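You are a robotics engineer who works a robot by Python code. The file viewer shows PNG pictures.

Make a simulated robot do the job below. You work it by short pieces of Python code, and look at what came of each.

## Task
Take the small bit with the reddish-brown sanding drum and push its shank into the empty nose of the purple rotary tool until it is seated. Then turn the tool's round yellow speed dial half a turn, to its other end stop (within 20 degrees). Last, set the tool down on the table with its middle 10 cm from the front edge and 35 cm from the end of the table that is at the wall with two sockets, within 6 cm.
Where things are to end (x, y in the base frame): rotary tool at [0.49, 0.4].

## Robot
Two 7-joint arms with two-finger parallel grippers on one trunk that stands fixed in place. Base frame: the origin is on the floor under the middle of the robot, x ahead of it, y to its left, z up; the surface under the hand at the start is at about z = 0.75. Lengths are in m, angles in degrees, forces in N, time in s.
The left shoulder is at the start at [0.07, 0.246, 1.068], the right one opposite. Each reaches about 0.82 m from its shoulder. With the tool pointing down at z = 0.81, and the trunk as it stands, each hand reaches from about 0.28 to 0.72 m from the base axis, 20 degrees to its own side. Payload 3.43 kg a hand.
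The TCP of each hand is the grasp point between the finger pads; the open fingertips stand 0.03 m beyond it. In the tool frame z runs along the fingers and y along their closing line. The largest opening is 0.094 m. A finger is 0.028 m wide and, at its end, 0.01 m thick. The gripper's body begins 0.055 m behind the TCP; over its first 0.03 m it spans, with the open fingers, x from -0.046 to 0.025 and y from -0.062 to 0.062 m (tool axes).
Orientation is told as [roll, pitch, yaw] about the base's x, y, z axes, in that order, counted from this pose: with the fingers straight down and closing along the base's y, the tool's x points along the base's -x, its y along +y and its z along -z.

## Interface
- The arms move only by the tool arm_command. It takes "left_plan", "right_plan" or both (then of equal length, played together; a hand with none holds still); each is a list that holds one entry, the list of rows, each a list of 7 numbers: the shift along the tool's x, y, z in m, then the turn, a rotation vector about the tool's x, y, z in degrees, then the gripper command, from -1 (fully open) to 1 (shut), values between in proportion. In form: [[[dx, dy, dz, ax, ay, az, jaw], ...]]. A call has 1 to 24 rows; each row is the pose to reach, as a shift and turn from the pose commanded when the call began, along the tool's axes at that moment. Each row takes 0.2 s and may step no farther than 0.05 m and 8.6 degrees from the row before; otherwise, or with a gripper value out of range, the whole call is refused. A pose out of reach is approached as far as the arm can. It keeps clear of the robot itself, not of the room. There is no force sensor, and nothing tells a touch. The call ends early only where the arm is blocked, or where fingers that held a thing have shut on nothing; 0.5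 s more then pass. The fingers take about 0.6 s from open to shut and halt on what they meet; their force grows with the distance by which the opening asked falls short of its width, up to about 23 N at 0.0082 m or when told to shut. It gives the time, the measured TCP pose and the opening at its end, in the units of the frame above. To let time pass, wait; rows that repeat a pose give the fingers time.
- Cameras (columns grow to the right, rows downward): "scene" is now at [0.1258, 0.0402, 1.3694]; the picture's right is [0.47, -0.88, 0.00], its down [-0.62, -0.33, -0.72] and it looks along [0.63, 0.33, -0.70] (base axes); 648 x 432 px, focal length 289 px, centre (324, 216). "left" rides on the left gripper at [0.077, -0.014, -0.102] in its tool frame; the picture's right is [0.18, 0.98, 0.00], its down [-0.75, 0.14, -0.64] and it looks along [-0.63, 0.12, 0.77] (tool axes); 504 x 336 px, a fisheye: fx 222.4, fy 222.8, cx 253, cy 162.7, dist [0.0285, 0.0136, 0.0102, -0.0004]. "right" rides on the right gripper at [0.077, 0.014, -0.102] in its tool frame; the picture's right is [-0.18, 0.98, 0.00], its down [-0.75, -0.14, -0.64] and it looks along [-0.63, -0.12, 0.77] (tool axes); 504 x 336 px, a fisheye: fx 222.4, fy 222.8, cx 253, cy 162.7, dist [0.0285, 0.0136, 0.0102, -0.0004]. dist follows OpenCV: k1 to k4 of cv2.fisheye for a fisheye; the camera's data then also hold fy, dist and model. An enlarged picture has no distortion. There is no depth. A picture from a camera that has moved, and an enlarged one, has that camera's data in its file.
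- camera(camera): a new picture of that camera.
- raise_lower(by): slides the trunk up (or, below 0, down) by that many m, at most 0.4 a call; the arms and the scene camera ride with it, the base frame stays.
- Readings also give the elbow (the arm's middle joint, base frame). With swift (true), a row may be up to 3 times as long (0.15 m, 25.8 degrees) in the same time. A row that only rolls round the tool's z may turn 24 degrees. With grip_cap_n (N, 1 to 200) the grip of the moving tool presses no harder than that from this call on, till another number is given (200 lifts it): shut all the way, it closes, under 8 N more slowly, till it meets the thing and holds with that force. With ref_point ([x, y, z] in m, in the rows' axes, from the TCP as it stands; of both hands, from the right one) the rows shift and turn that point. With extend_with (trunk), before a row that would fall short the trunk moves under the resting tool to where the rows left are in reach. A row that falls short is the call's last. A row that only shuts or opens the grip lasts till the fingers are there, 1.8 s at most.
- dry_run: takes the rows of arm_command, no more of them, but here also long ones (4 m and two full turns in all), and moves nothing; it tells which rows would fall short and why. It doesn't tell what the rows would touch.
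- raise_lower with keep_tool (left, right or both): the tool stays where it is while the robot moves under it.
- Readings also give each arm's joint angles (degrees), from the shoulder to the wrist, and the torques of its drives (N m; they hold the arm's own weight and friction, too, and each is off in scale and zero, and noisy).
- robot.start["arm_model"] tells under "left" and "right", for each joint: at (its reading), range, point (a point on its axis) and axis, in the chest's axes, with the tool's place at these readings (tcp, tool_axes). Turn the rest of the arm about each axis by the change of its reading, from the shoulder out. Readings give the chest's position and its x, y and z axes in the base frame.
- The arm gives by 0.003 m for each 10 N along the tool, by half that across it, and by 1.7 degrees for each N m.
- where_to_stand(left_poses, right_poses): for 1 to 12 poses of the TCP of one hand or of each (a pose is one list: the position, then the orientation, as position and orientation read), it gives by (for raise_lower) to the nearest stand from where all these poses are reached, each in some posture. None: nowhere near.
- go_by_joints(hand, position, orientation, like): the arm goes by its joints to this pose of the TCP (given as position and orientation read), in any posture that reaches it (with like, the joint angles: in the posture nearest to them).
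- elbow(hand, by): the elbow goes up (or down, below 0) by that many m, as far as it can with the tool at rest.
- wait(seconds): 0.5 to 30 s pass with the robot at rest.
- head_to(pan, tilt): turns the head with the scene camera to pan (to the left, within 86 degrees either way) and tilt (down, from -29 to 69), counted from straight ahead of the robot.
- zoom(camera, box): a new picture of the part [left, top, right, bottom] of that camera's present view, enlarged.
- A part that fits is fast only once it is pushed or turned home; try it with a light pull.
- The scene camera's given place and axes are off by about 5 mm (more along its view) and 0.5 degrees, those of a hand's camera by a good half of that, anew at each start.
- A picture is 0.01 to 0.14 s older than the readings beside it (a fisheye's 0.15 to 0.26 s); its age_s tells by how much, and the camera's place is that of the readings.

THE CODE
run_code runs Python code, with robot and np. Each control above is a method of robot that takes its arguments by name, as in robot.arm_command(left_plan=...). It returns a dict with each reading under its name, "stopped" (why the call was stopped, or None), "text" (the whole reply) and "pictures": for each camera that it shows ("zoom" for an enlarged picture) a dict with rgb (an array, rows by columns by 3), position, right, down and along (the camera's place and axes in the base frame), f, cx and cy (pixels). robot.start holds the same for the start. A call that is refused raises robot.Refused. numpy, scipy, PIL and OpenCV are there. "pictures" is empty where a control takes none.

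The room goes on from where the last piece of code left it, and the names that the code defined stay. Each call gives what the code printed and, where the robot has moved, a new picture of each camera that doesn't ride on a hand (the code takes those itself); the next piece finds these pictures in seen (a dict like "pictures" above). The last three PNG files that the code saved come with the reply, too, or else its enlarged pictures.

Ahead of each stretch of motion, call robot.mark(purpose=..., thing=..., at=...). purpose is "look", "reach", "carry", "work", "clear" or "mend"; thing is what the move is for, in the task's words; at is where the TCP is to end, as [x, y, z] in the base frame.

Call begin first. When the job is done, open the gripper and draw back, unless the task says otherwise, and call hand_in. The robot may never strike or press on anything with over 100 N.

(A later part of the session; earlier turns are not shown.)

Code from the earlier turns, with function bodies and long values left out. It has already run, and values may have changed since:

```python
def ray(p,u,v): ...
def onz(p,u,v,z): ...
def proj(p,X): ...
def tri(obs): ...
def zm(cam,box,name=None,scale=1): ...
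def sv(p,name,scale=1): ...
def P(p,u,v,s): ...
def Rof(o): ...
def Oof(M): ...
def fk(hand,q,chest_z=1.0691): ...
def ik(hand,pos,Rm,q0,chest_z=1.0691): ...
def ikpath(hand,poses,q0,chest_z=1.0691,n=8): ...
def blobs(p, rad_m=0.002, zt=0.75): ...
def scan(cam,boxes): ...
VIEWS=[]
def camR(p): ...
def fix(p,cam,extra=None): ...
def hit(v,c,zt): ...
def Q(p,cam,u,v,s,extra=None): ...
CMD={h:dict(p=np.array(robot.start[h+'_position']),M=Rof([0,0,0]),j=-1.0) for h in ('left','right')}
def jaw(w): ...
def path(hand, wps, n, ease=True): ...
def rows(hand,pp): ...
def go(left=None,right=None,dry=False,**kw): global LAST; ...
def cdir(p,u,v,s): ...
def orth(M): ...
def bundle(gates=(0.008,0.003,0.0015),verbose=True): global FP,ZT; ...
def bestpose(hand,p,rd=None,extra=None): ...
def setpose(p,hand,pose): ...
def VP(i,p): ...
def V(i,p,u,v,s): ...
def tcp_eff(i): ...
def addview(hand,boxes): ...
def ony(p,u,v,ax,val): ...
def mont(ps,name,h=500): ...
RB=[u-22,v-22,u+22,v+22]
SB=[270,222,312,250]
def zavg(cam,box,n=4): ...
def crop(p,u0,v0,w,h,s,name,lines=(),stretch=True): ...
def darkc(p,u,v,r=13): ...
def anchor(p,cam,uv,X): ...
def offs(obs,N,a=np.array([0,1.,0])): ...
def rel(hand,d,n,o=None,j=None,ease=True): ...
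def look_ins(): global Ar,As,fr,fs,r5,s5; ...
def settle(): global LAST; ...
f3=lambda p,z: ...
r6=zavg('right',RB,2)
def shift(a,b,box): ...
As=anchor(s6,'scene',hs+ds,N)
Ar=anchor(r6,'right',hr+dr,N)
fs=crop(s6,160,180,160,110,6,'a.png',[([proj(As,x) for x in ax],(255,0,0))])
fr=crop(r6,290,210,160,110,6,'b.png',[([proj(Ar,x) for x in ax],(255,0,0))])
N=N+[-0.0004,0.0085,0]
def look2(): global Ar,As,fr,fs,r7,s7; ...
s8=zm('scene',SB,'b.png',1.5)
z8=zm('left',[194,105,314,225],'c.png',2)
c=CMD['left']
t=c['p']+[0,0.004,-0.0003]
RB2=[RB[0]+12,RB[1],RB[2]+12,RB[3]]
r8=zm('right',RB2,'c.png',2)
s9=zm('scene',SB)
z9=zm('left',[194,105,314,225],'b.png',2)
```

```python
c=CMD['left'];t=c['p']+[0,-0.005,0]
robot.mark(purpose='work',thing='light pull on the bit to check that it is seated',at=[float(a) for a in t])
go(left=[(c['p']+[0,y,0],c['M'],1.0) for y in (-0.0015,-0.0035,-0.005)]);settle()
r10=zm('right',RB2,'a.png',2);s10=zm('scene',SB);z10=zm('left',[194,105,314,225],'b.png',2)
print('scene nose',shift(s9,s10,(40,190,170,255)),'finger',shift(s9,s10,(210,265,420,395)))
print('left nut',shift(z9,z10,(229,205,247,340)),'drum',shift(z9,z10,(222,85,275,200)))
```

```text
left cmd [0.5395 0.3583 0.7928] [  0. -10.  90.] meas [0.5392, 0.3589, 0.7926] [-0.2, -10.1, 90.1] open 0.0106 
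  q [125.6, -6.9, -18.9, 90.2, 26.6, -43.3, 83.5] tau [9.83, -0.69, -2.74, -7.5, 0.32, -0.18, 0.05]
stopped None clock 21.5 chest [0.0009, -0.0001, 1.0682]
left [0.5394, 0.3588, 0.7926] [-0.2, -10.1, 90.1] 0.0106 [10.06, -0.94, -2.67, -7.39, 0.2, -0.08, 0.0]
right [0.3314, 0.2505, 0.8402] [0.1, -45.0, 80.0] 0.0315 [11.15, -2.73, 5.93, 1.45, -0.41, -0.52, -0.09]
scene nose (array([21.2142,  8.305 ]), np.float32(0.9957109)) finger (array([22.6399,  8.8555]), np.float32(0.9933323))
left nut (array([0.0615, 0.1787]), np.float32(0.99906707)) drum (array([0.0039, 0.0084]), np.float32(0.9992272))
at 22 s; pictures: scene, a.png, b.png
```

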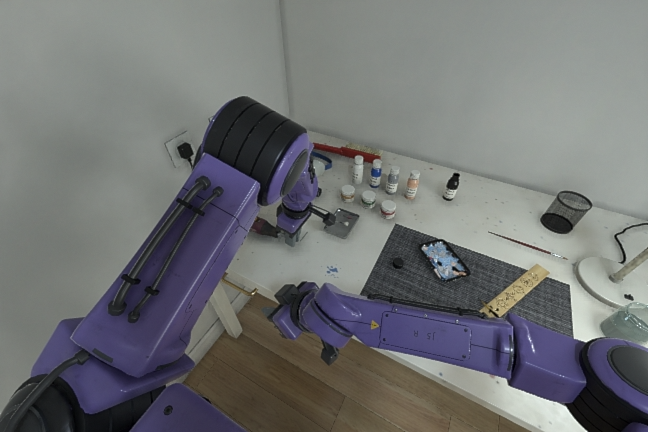

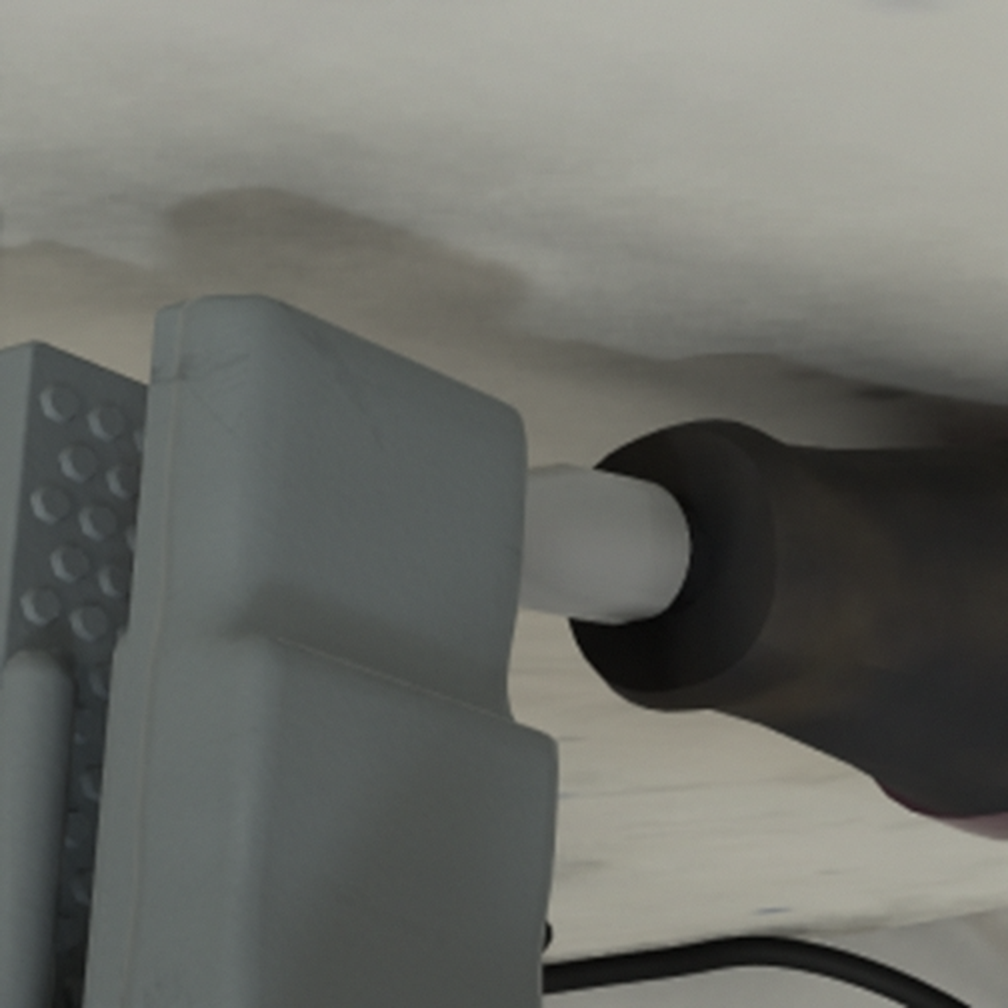

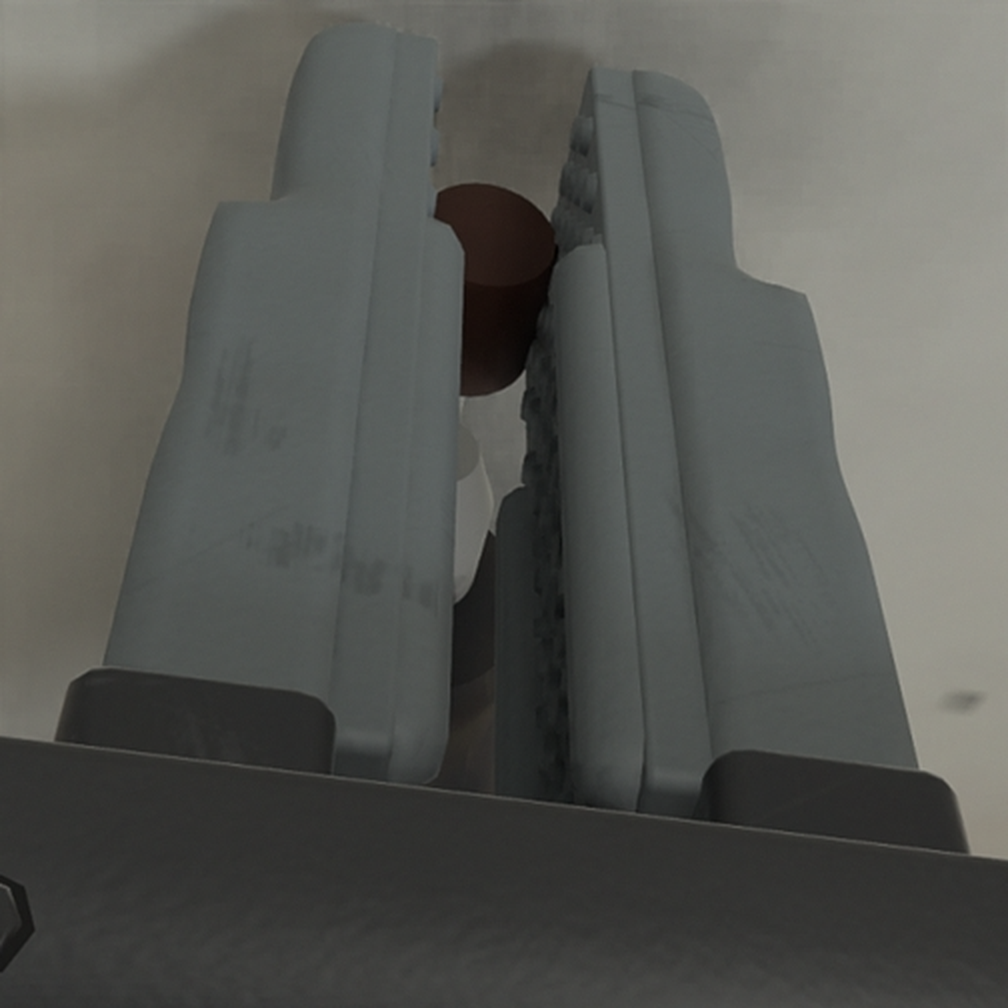

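```python
c=CMD['left']
robot.mark(purpose='clear',thing='small bit with the reddish-brown sanding drum',at=[float(a) for a in c['p']])
go(left=[(c['p'],c['M'],jaw(0.032))])
z11=zm('left',[194,105,314,225],'a.png',2);r11=zm('right',RB,'b.png',2)
q=fix(setpose(z11,'left',bestpose('left',z11)),'left')
D=np.array([0.540,0.536,0.823])
for y0 in (10,20,30):
  for sg in (-1,1):
    pp=[(np.array([0.5395,0.36,0.85]),Rof([0,-5,90]),0),(D+[0,0,0.025],Rof([0,0,y0]),0),(D,Rof([0,0,y0]),0)]+[(D,Rof([0,0,y0+sg*a]),0) for a in np.linspace(0,186,11)[1:]]
    print(y0,sg,end=' ');go(left=pp,dry=True)
```

```text
left cmd [0.5395 0.3583 0.7928] [  0. -10.  90.] meas [0.5404, 0.3579, 0.7919] [-0.2, -10.1, 90.1] open 0.032 
  q [125.5, -7.0, -18.9, 90.0, 26.6, -43.4, 83.7] tau [10.63, 0.13, -3.56, -7.16, 0.01, -0.14, 0.0]
stopped None clock 22.9 chest [0.0011, -0.0002, 1.0682]
10 -1 left hand would fall short: row 9, 10, 11, 12 (row 9: joint 7 at its end (1 is at the shoulder); short by 0.0 m and 54.0 degrees; another posture of the arm reaches the last pose; with extend_with the robot looks for a place from which the rows are in reach)
10 1 every row is in reach
20 -1 left hand would fall short: row 9, 10, 11, 12 (row 9: joint 7 at its end (1 is at the shoulder); short by 0.0 m and 65.0 degrees; another posture of the arm reaches the last pose; with extend_with the robot looks for a place from which the rows are in reach)
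20 1 every row is in reach
30 -1 left hand would fall short: row 10, 11, 12, 13 (row 10: joint 7 at its end (1 is at the shoulder); short by 0.001 m and 55.0 degrees; another posture of the arm reaches the last pose; with extend_with the robot looks for a place from which the rows are in reach)
30 1 left hand would fall short: row 13 (row 13: joint 7 at its end (1 is at the shoulder); short by 0.0 m and 8.0 degrees; another posture of the arm reaches the last pose; with extend_with the robot looks for a place from which the rows are in reach)
at 23 s; pictures: scene, a.png, b.png
```

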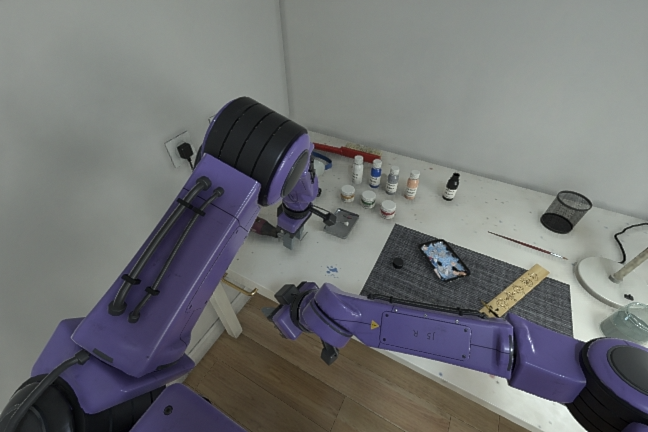

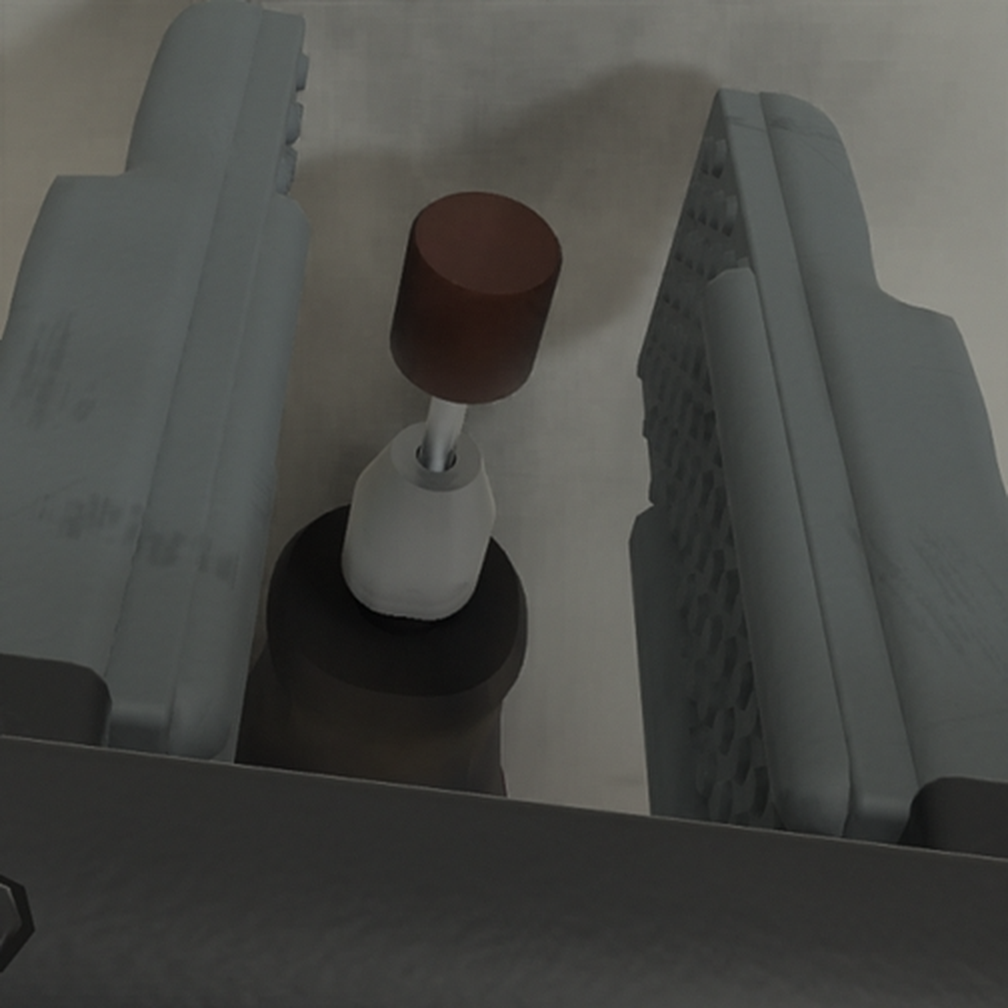

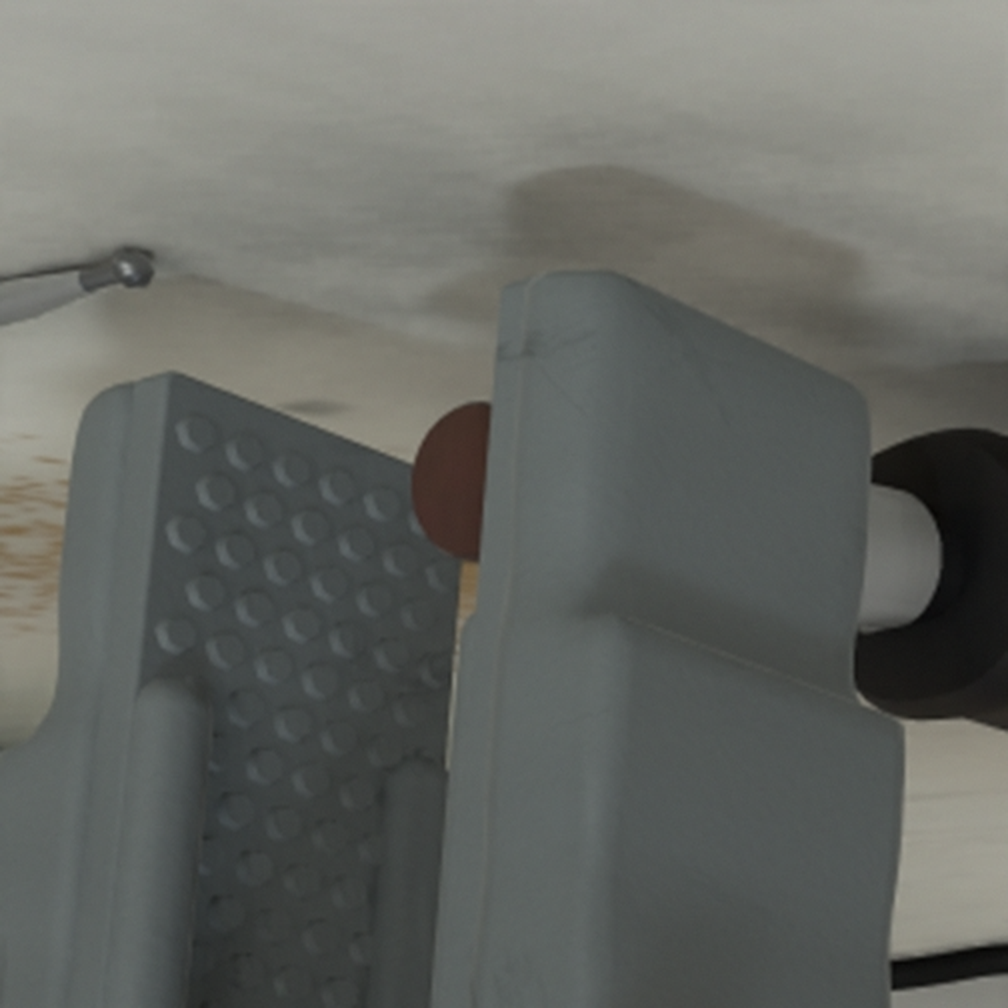

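```python
c=CMD['left']
pl=path('left',[([0.5395,0.363,0.835],[0,-7,88]),([0.540,0.47,0.858],[0,0,30]),([0.540,0.536,0.845],[0,0,5],jaw(0.030))],16)
print(np.array([np.r_[p,Oof(M)] for p,M,j in pl]).round(3))
go(left=pl,dry=True)
robot.mark(purpose='reach',thing='round yellow speed dial',at=[0.540,0.536,0.845])
go(left=pl);settle()
L2=robot.camera(camera='left')['pictures']['left'];sv(L2,'a.png',2)
z12=zm('left',[194,70,314,190],'b.png',2);r12=zm('right',RB2,'c.png',2)
```

```text
[[ 0.54   0.359  0.803  0.008 -9.417 89.61 ]
 [ 0.54   0.36   0.823  0.013 -8.251 88.832]
 [ 0.54   0.364  0.837  0.119 -6.779 85.997]
 [ 0.54   0.371  0.842  0.472 -5.971 78.972]
 [ 0.54   0.381  0.847  0.723 -5.126 71.961]
 [ 0.54   0.393  0.85   0.868 -4.257 64.963]
 [ 0.54   0.407  0.853  0.906 -3.377 57.974]
 [ 0.54   0.423  0.855  0.836 -2.499 50.991]
 [ 0.54   0.439  0.857  0.661 -1.636 44.01 ]
 [ 0.54   0.455  0.858  0.382 -0.8   37.03 ]
 [ 0.54   0.47   0.858  0.003 -0.005 30.046]
 [ 0.54   0.485  0.857  0.     0.    23.781]
 [ 0.54   0.501  0.854  0.     0.    17.521]
 [ 0.54   0.518  0.85   0.     0.    11.26 ]
 [ 0.54   0.53   0.847  0.     0.     7.087]
 [ 0.54   0.536  0.845  0.     0.     5.   ]]
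every row is in reach
left cmd [0.54  0.536 0.845] [0. 0. 5.] meas [0.5391, 0.5356, 0.8437] [-0.1, -0.2, 5.0] open 0.0287 
  q [129.4, 33.9, -8.7, 67.7, 1.8, -65.7, -0.5] tau [9.2, -6.67, 2.82, -9.36, 0.2, -0.19, 0.01]
stopped None clock 26.6 chest [0.001, 0.0, 1.0682]
left [0.5393, 0.5356, 0.8436] [-0.1, -0.2, 5.1] 0.0287 [9.63, -7.52, 2.38, -8.85, 0.1, -0.15, 0.05]
right [0.3314, 0.2506, 0.8401] [0.1, -45.0, 80.0] 0.0315 [11.12, -2.72, 5.8, 1.49, -0.41, -0.52, -0.07]
at 27 s; pictures: scene, a.png, b.png, c.png
```

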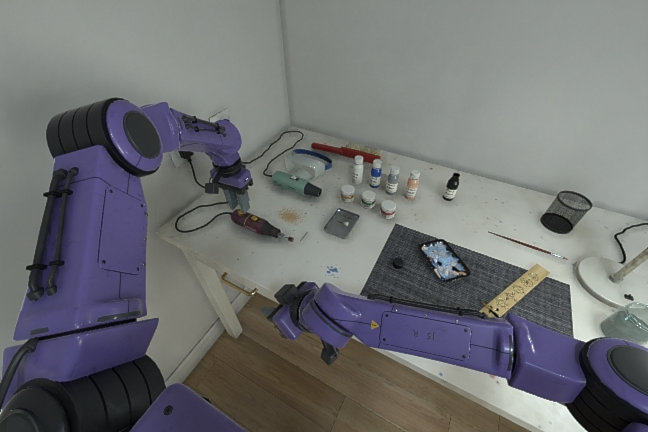

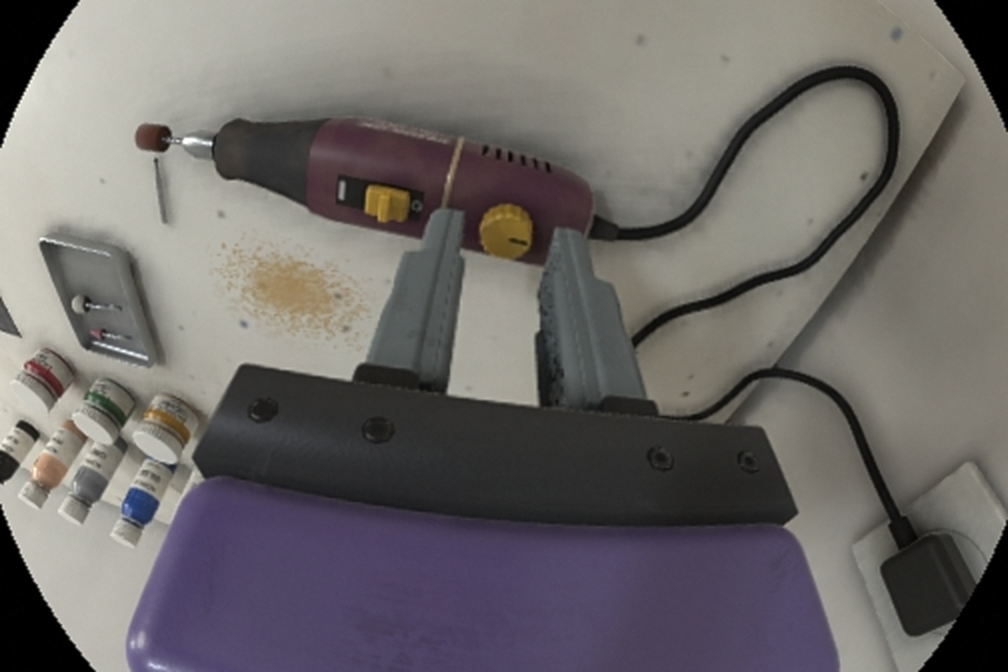

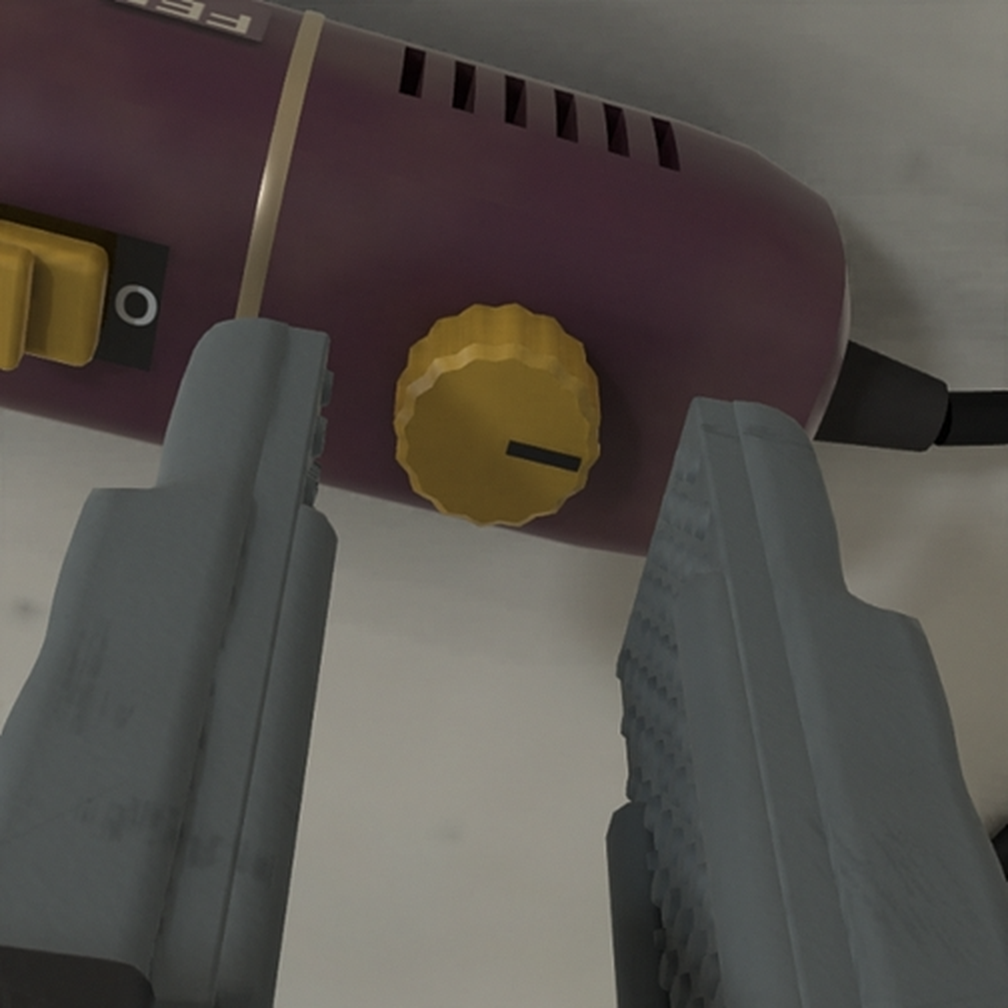

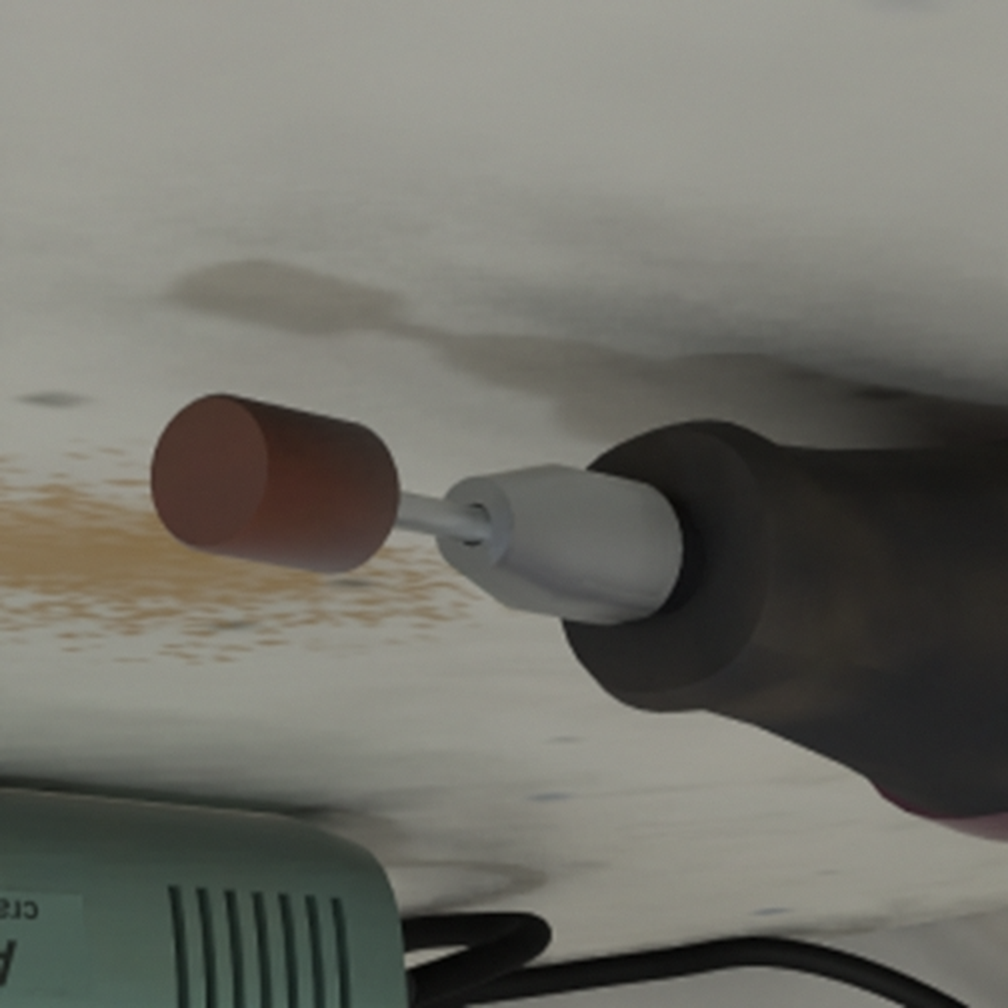

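```python
iv=addview('left',[[270,0,370,100],[170,0,290,80],[70,70,170,170],[200,120,300,220],[280,40,380,140],[380,0,460,80]])
bundle(gates=(0.004,0.0015),verbose=False);print(VIEWS[iv]['e'])
pt,Mt=tcp_eff(iv);print('tcp',pt,Oof(Mt))
s12=zm('scene',[222,196,300,248],'a.png',1.5)
for z in (0.799,0.8,0.801):
    X=onz(*V(iv,z12,498,441,2),z);print(X,Mt.T@(X-pt),'dia',np.linalg.norm(onz(*V(iv,z12,396,422,2),z)-onz(*V(iv,z12,600,462,2),z)))
a=onz(*V(iv,z12,507,448,2),0.8);b=onz(*V(iv,z12,579,465,2),0.8);print('mark',a,b,np.degrees(np.arctan2(*(b-a)[1::-1])))
print('O',onz(*V(iv,z12,136,304,2),0.791),'grommet',onz(*V(iv,z12,942,414,2),0.770))
zb=zm('left',[60,45,110,95],'b.png',2)
```

```text
spots 15
ZT 0.7491 0.0012 FP [0.0135 0.0009 0.03  ]
[-0.0004 -0.0005  0.0003 -0.0003  0.0003  0.0009]
tcp [0.5397 0.5357 0.8436] [-0.0365 -0.1515  5.1094]
[0.5411 0.5369 0.799 ] [-0.0013  0.0011  0.0446] dia 0.019611513735266588
[0.5405 0.5368 0.8   ] [-0.0008  0.0011  0.0436] dia 0.019476509205936025
[0.54   0.5367 0.801 ] [-0.0003  0.001   0.0426] dia 0.019341504676605465
mark [0.541  0.5378 0.8   ] [0.5409 0.5448 0.8   ] 90.71083585200354
O [0.5405 0.5015 0.791 ] grommet [0.5399 0.5878 0.77  ]
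at 27 s; pictures: a.png, b.png
```

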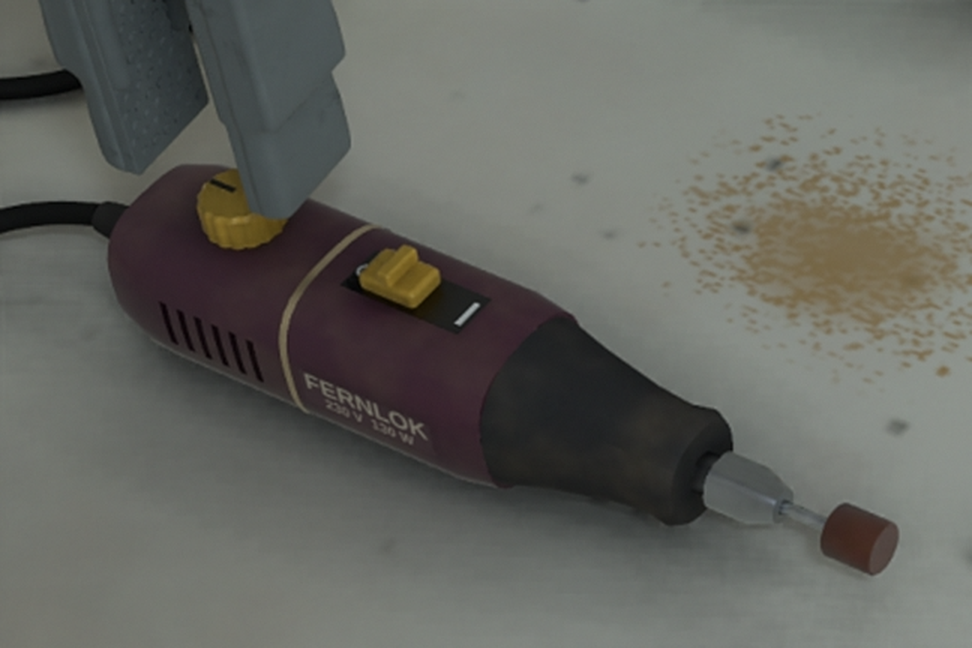

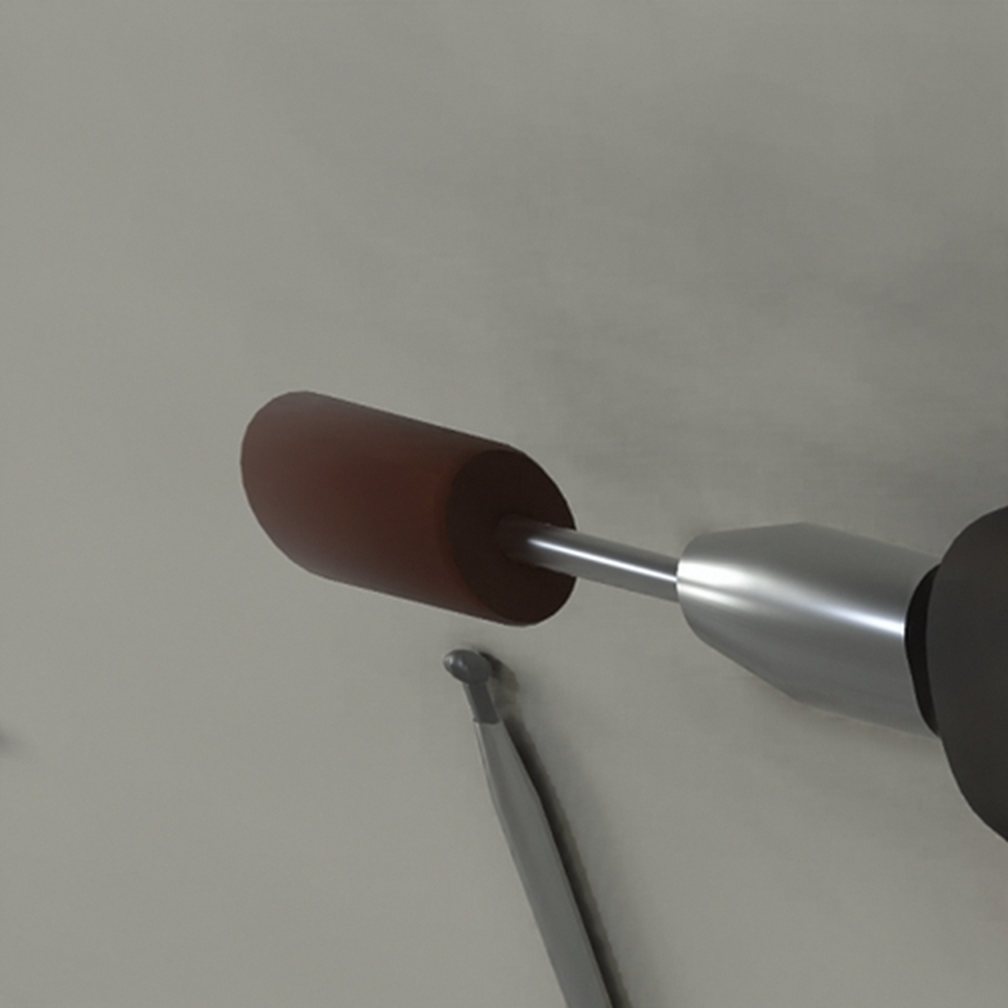

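```python
print(tri([V(0,s12,212,181,1.5),V(iv,z12,579,465,2)]),tri([V(0,s12,235,190,1.5),V(iv,z12,507,448,2)]),tri([V(0,s12,364,271,1.5),V(iv,z12,136,304,2)]))
print('drum face',onz(*V(0,s12,883,547,1.5),0.7706),'nose',onz(*V(0,s12,783,508,1.5),0.7706))
D=np.array([0.5408,0.537,0.8242])
robot.mark(purpose='reach',thing='round yellow speed dial',at=[float(a) for a in D])
go(left=path('left',[(D,[0,0,5])],3))
c=CMD['left'];go(left=[(c['p'],c['M'],1.0)],grip_cap_n=12)
z13=zm('left',[174,70,334,230],'a.png',2);s13=zm('scene',[222,196,300,248],'b.png',1.5)
```

```text
(array([0.541 , 0.5448, 0.7999]), [0.0001, 0.0001]) (array([0.5409, 0.5378, 0.8003]), [0.0001, 0.0001]) (array([0.5405, 0.5015, 0.791 ]), [0.0, 0.0])
drum face [0.5402 0.3607 0.7706] nose [0.5393 0.3868 0.7706]
left cmd [0.5408 0.537  0.8242] [0. 0. 5.] meas [0.542, 0.5363, 0.8228] [-0.1, -0.2, 5.1] open 0.0287 
  q [126.0, 34.3, -7.6, 66.1, 1.8, -63.9, -1.4] tau [9.34, -6.01, 2.32, -9.05, 0.05, -0.11, 0.01]
stopped None clock 28.2 chest [0.0012, 0.0, 1.0682]
left cmd [0.5408 0.537  0.8242] [0. 0. 5.] meas [0.5421, 0.5366, 0.8226] [-0.1, -0.1, 5.1] open 0.0184 
  q [125.8, 34.3, -7.5, 66.0, 1.9, -64.0, -1.4] tau [10.05, -6.7, 2.26, -10.25, 0.06, -0.11, 0.06]
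stopped None clock 29.6 chest [0.0012, 0.0001, 1.0681]
at 30 s; pictures: scene, a.png, b.png
```

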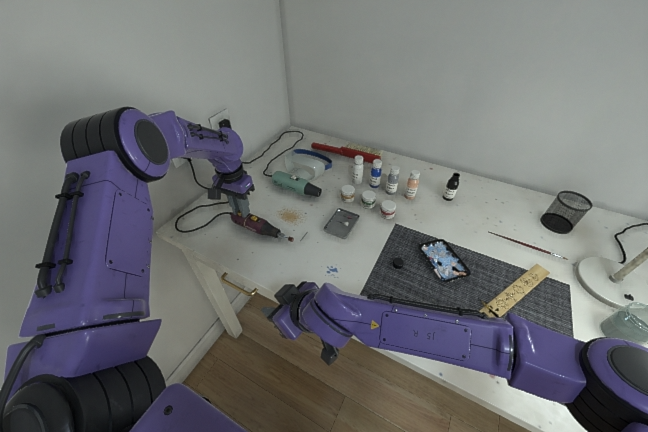

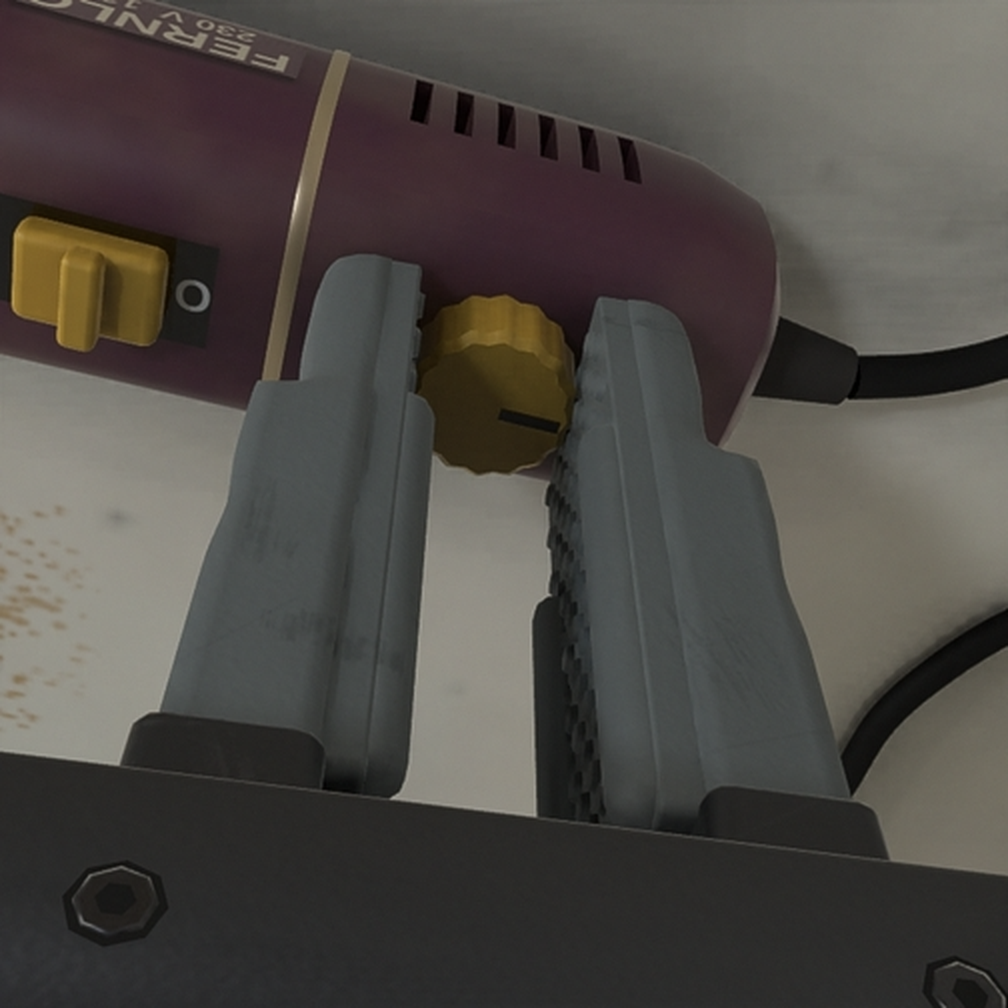

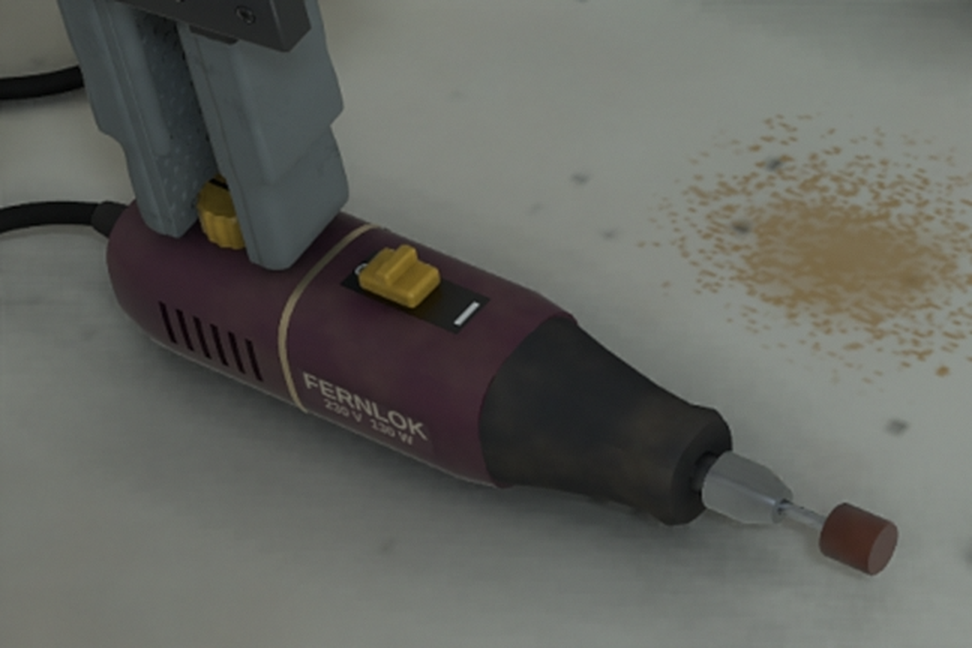

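```python
robot.mark(purpose='work',thing='turn the round yellow speed dial',at=[float(a) for a in D])
go(left=[(D,Rof([0,0,y]),1.0) for y in (8,12)])
z14=zm('left',[174,70,334,230],'a.png',2);s14=zm('scene',[222,196,300,248],'b.png',1.5)
```

```text
left cmd [0.5408 0.537  0.8242] [ 0.  0. 12.] meas [0.5407, 0.5368, 0.8236] [-0.1, -0.1, 11.8] open 0.0184 
  q [125.9, 33.3, -8.9, 66.1, 3.8, -63.9, 4.3] tau [10.83, -7.44, 1.98, -10.21, 0.28, -0.09, 0.1]
stopped None clock 30.5 chest [0.0013, 0.0002, 1.0681]
at 30 s; pictures: scene, a.png, b.png
```

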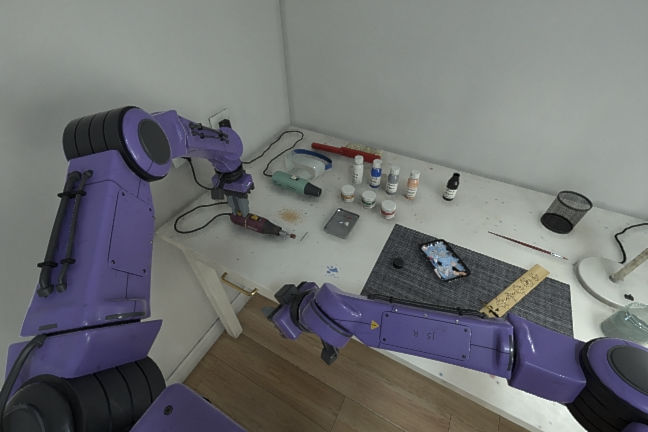

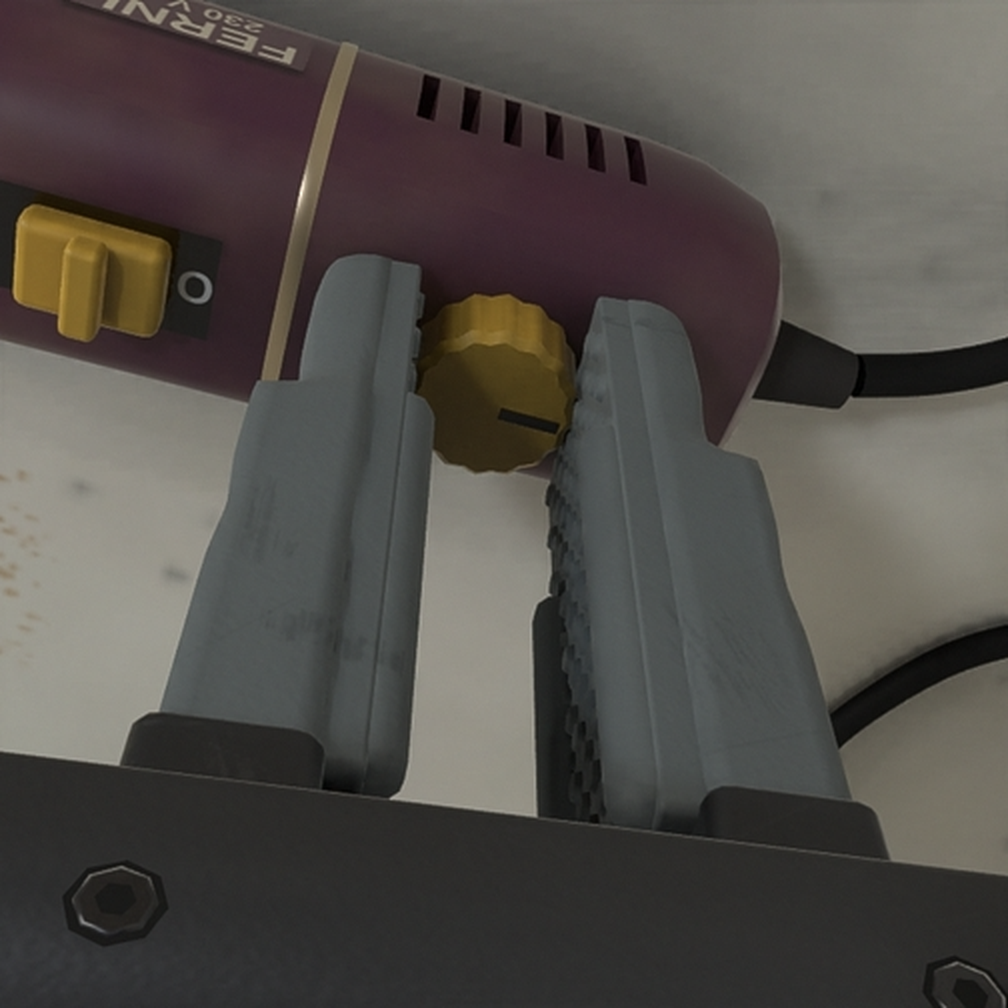

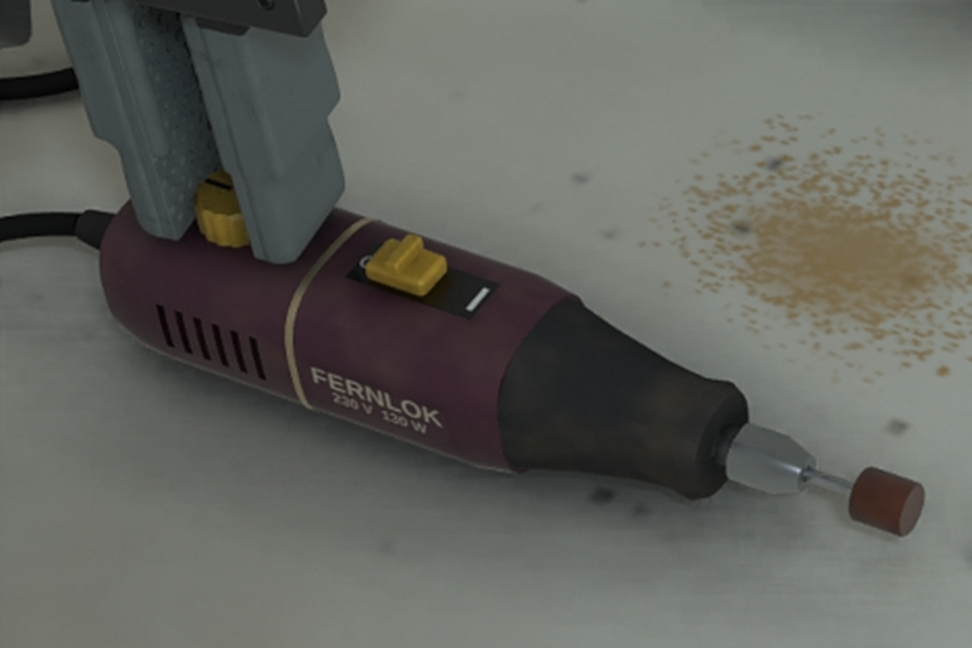

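```python
robot.mark(purpose='work',thing='turn the round yellow speed dial',at=[float(a) for a in D])
D=D+[0,0,-0.0005]
go(left=[(D,Rof([0,0,y]),1.0) for y in (7,-1,-10)])
z15=zm('left',[174,70,334,230],'a.png',2);s15=zm('scene',[222,196,300,248],'b.png',1.5)
print(shift(s14,s15,(470,270,625,365)))
go(left=[(D,Rof([0,0,y]),1.0) for y in np.arange(-20,-185,-10)],dry=True)
```

```text
left cmd [0.5408 0.537  0.8237] [  0.   0. -10.] meas [0.5405, 0.5368, 0.8232] [-0.3, -0.1, -10.2] open 0.0183 
  q [126.3, 36.5, -4.9, 66.0, -2.0, -64.9, -14.4] tau [10.0, -6.61, 2.98, -10.05, 0.07, -0.22, 0.05]
stopped None clock 31.6 chest [0.0013, 0.0001, 1.0681]
(array([-2.0591,  0.7106]), np.float32(0.99552166))
every row is in reach
at 32 s; pictures: scene, a.png, b.png
```

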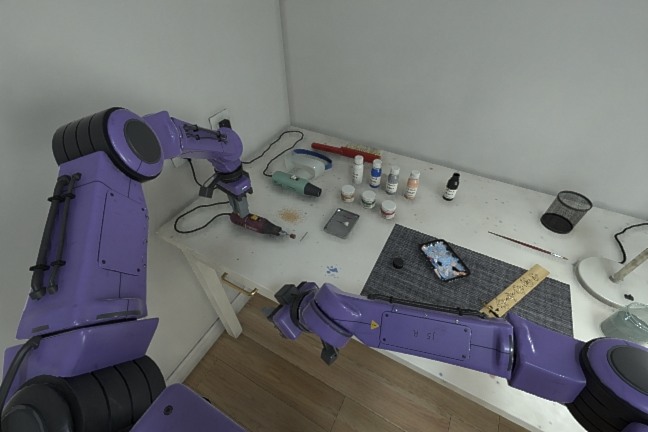

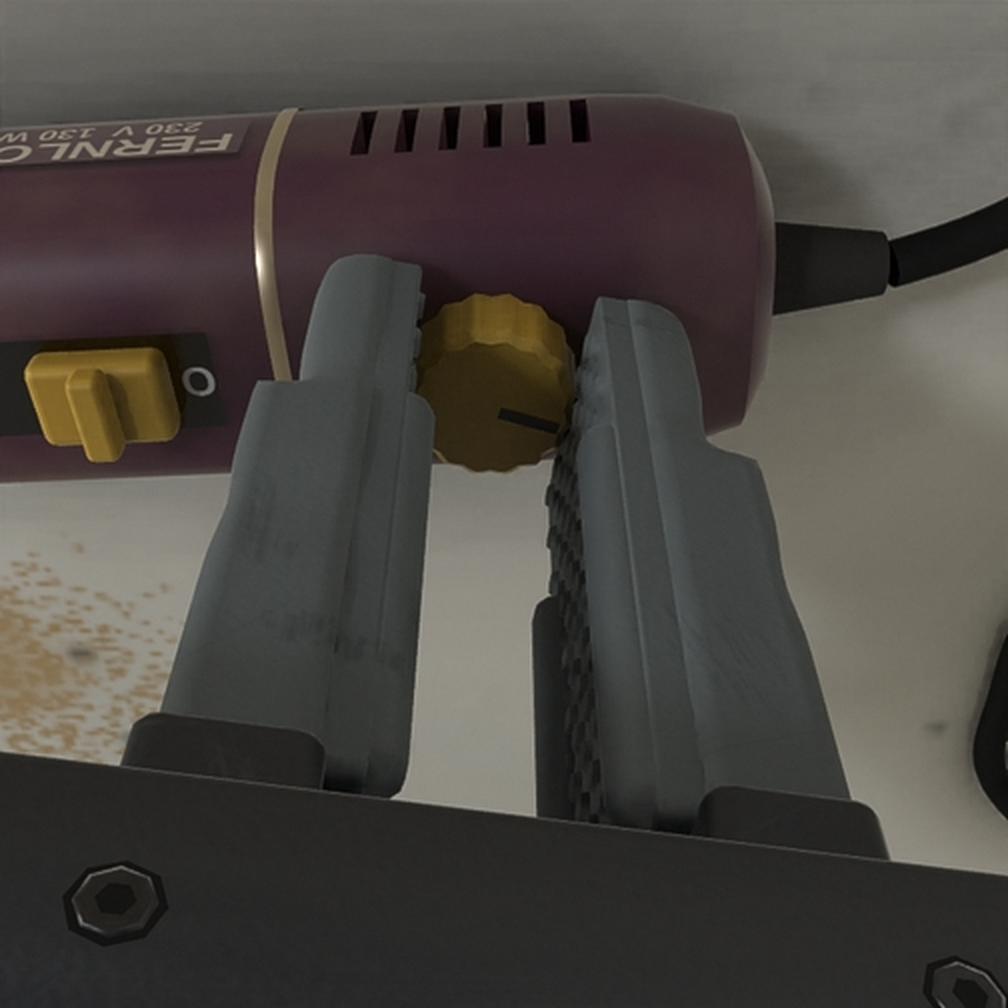

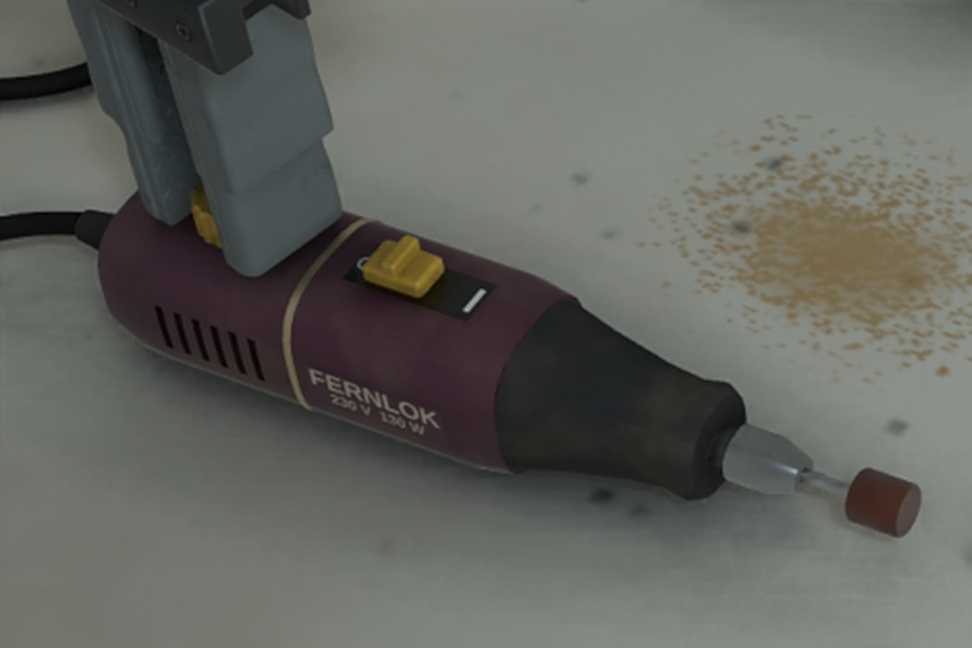

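```python
ys=[-16,-26]+list(range(-38,-160,-12))+[-166,-170,-172]
pp=[(D,Rof([0,0,y]),1.0) for y in ys]
t=robot.dry_run(left_plan=[rows('left',pp)])['text'];print(ys,t)
if t.startswith('every'):
    robot.mark(purpose='work',thing='turn the round yellow speed dial',at=[float(a) for a in D])
    go(left=pp);settle()
    z16=zm('left',[174,70,334,230],'a.png',2);s16=zm('scene',[222,196,300,248],'b.png',1.5)
    print(shift(s15,s16,(470,270,625,365)))
    L3=robot.camera(camera='left')['pictures']['left'];sv(L3,'c.png',2)
```

```text
[-16, -26, -38, -50, -62, -74, -86, -98, -110, -122, -134, -146, -158, -166, -170, -172] every row is in reach
left cmd [0.5408 0.537  0.8237] [   0.    0. -172.] meas [0.5419, 0.5381, 0.8228] [0.1, -0.1, -172.0] open 0.0183 
  q [120.6, 55.3, 26.8, 65.6, -34.4, -78.0, -156.7] tau [9.51, -6.49, 8.15, -6.58, -0.03, -0.14, 0.02]
stopped None clock 35.3 chest [0.0013, 0.0001, 1.0686]
left [0.5419, 0.5382, 0.8228] [0.1, -0.1, -172.0] 0.0183 [9.54, -6.29, 7.81, -6.48, 0.03, -0.15, 0.06]
right [0.3317, 0.2507, 0.84] [0.1, -45.0, 79.9] 0.0315 [11.05, -2.67, 5.94, 1.47, -0.41, -0.53, -0.1]
(array([-12.1195,  14.8937]), np.float32(0.9469949))
at 36 s; pictures: scene, a.png, b.png, c.png
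```

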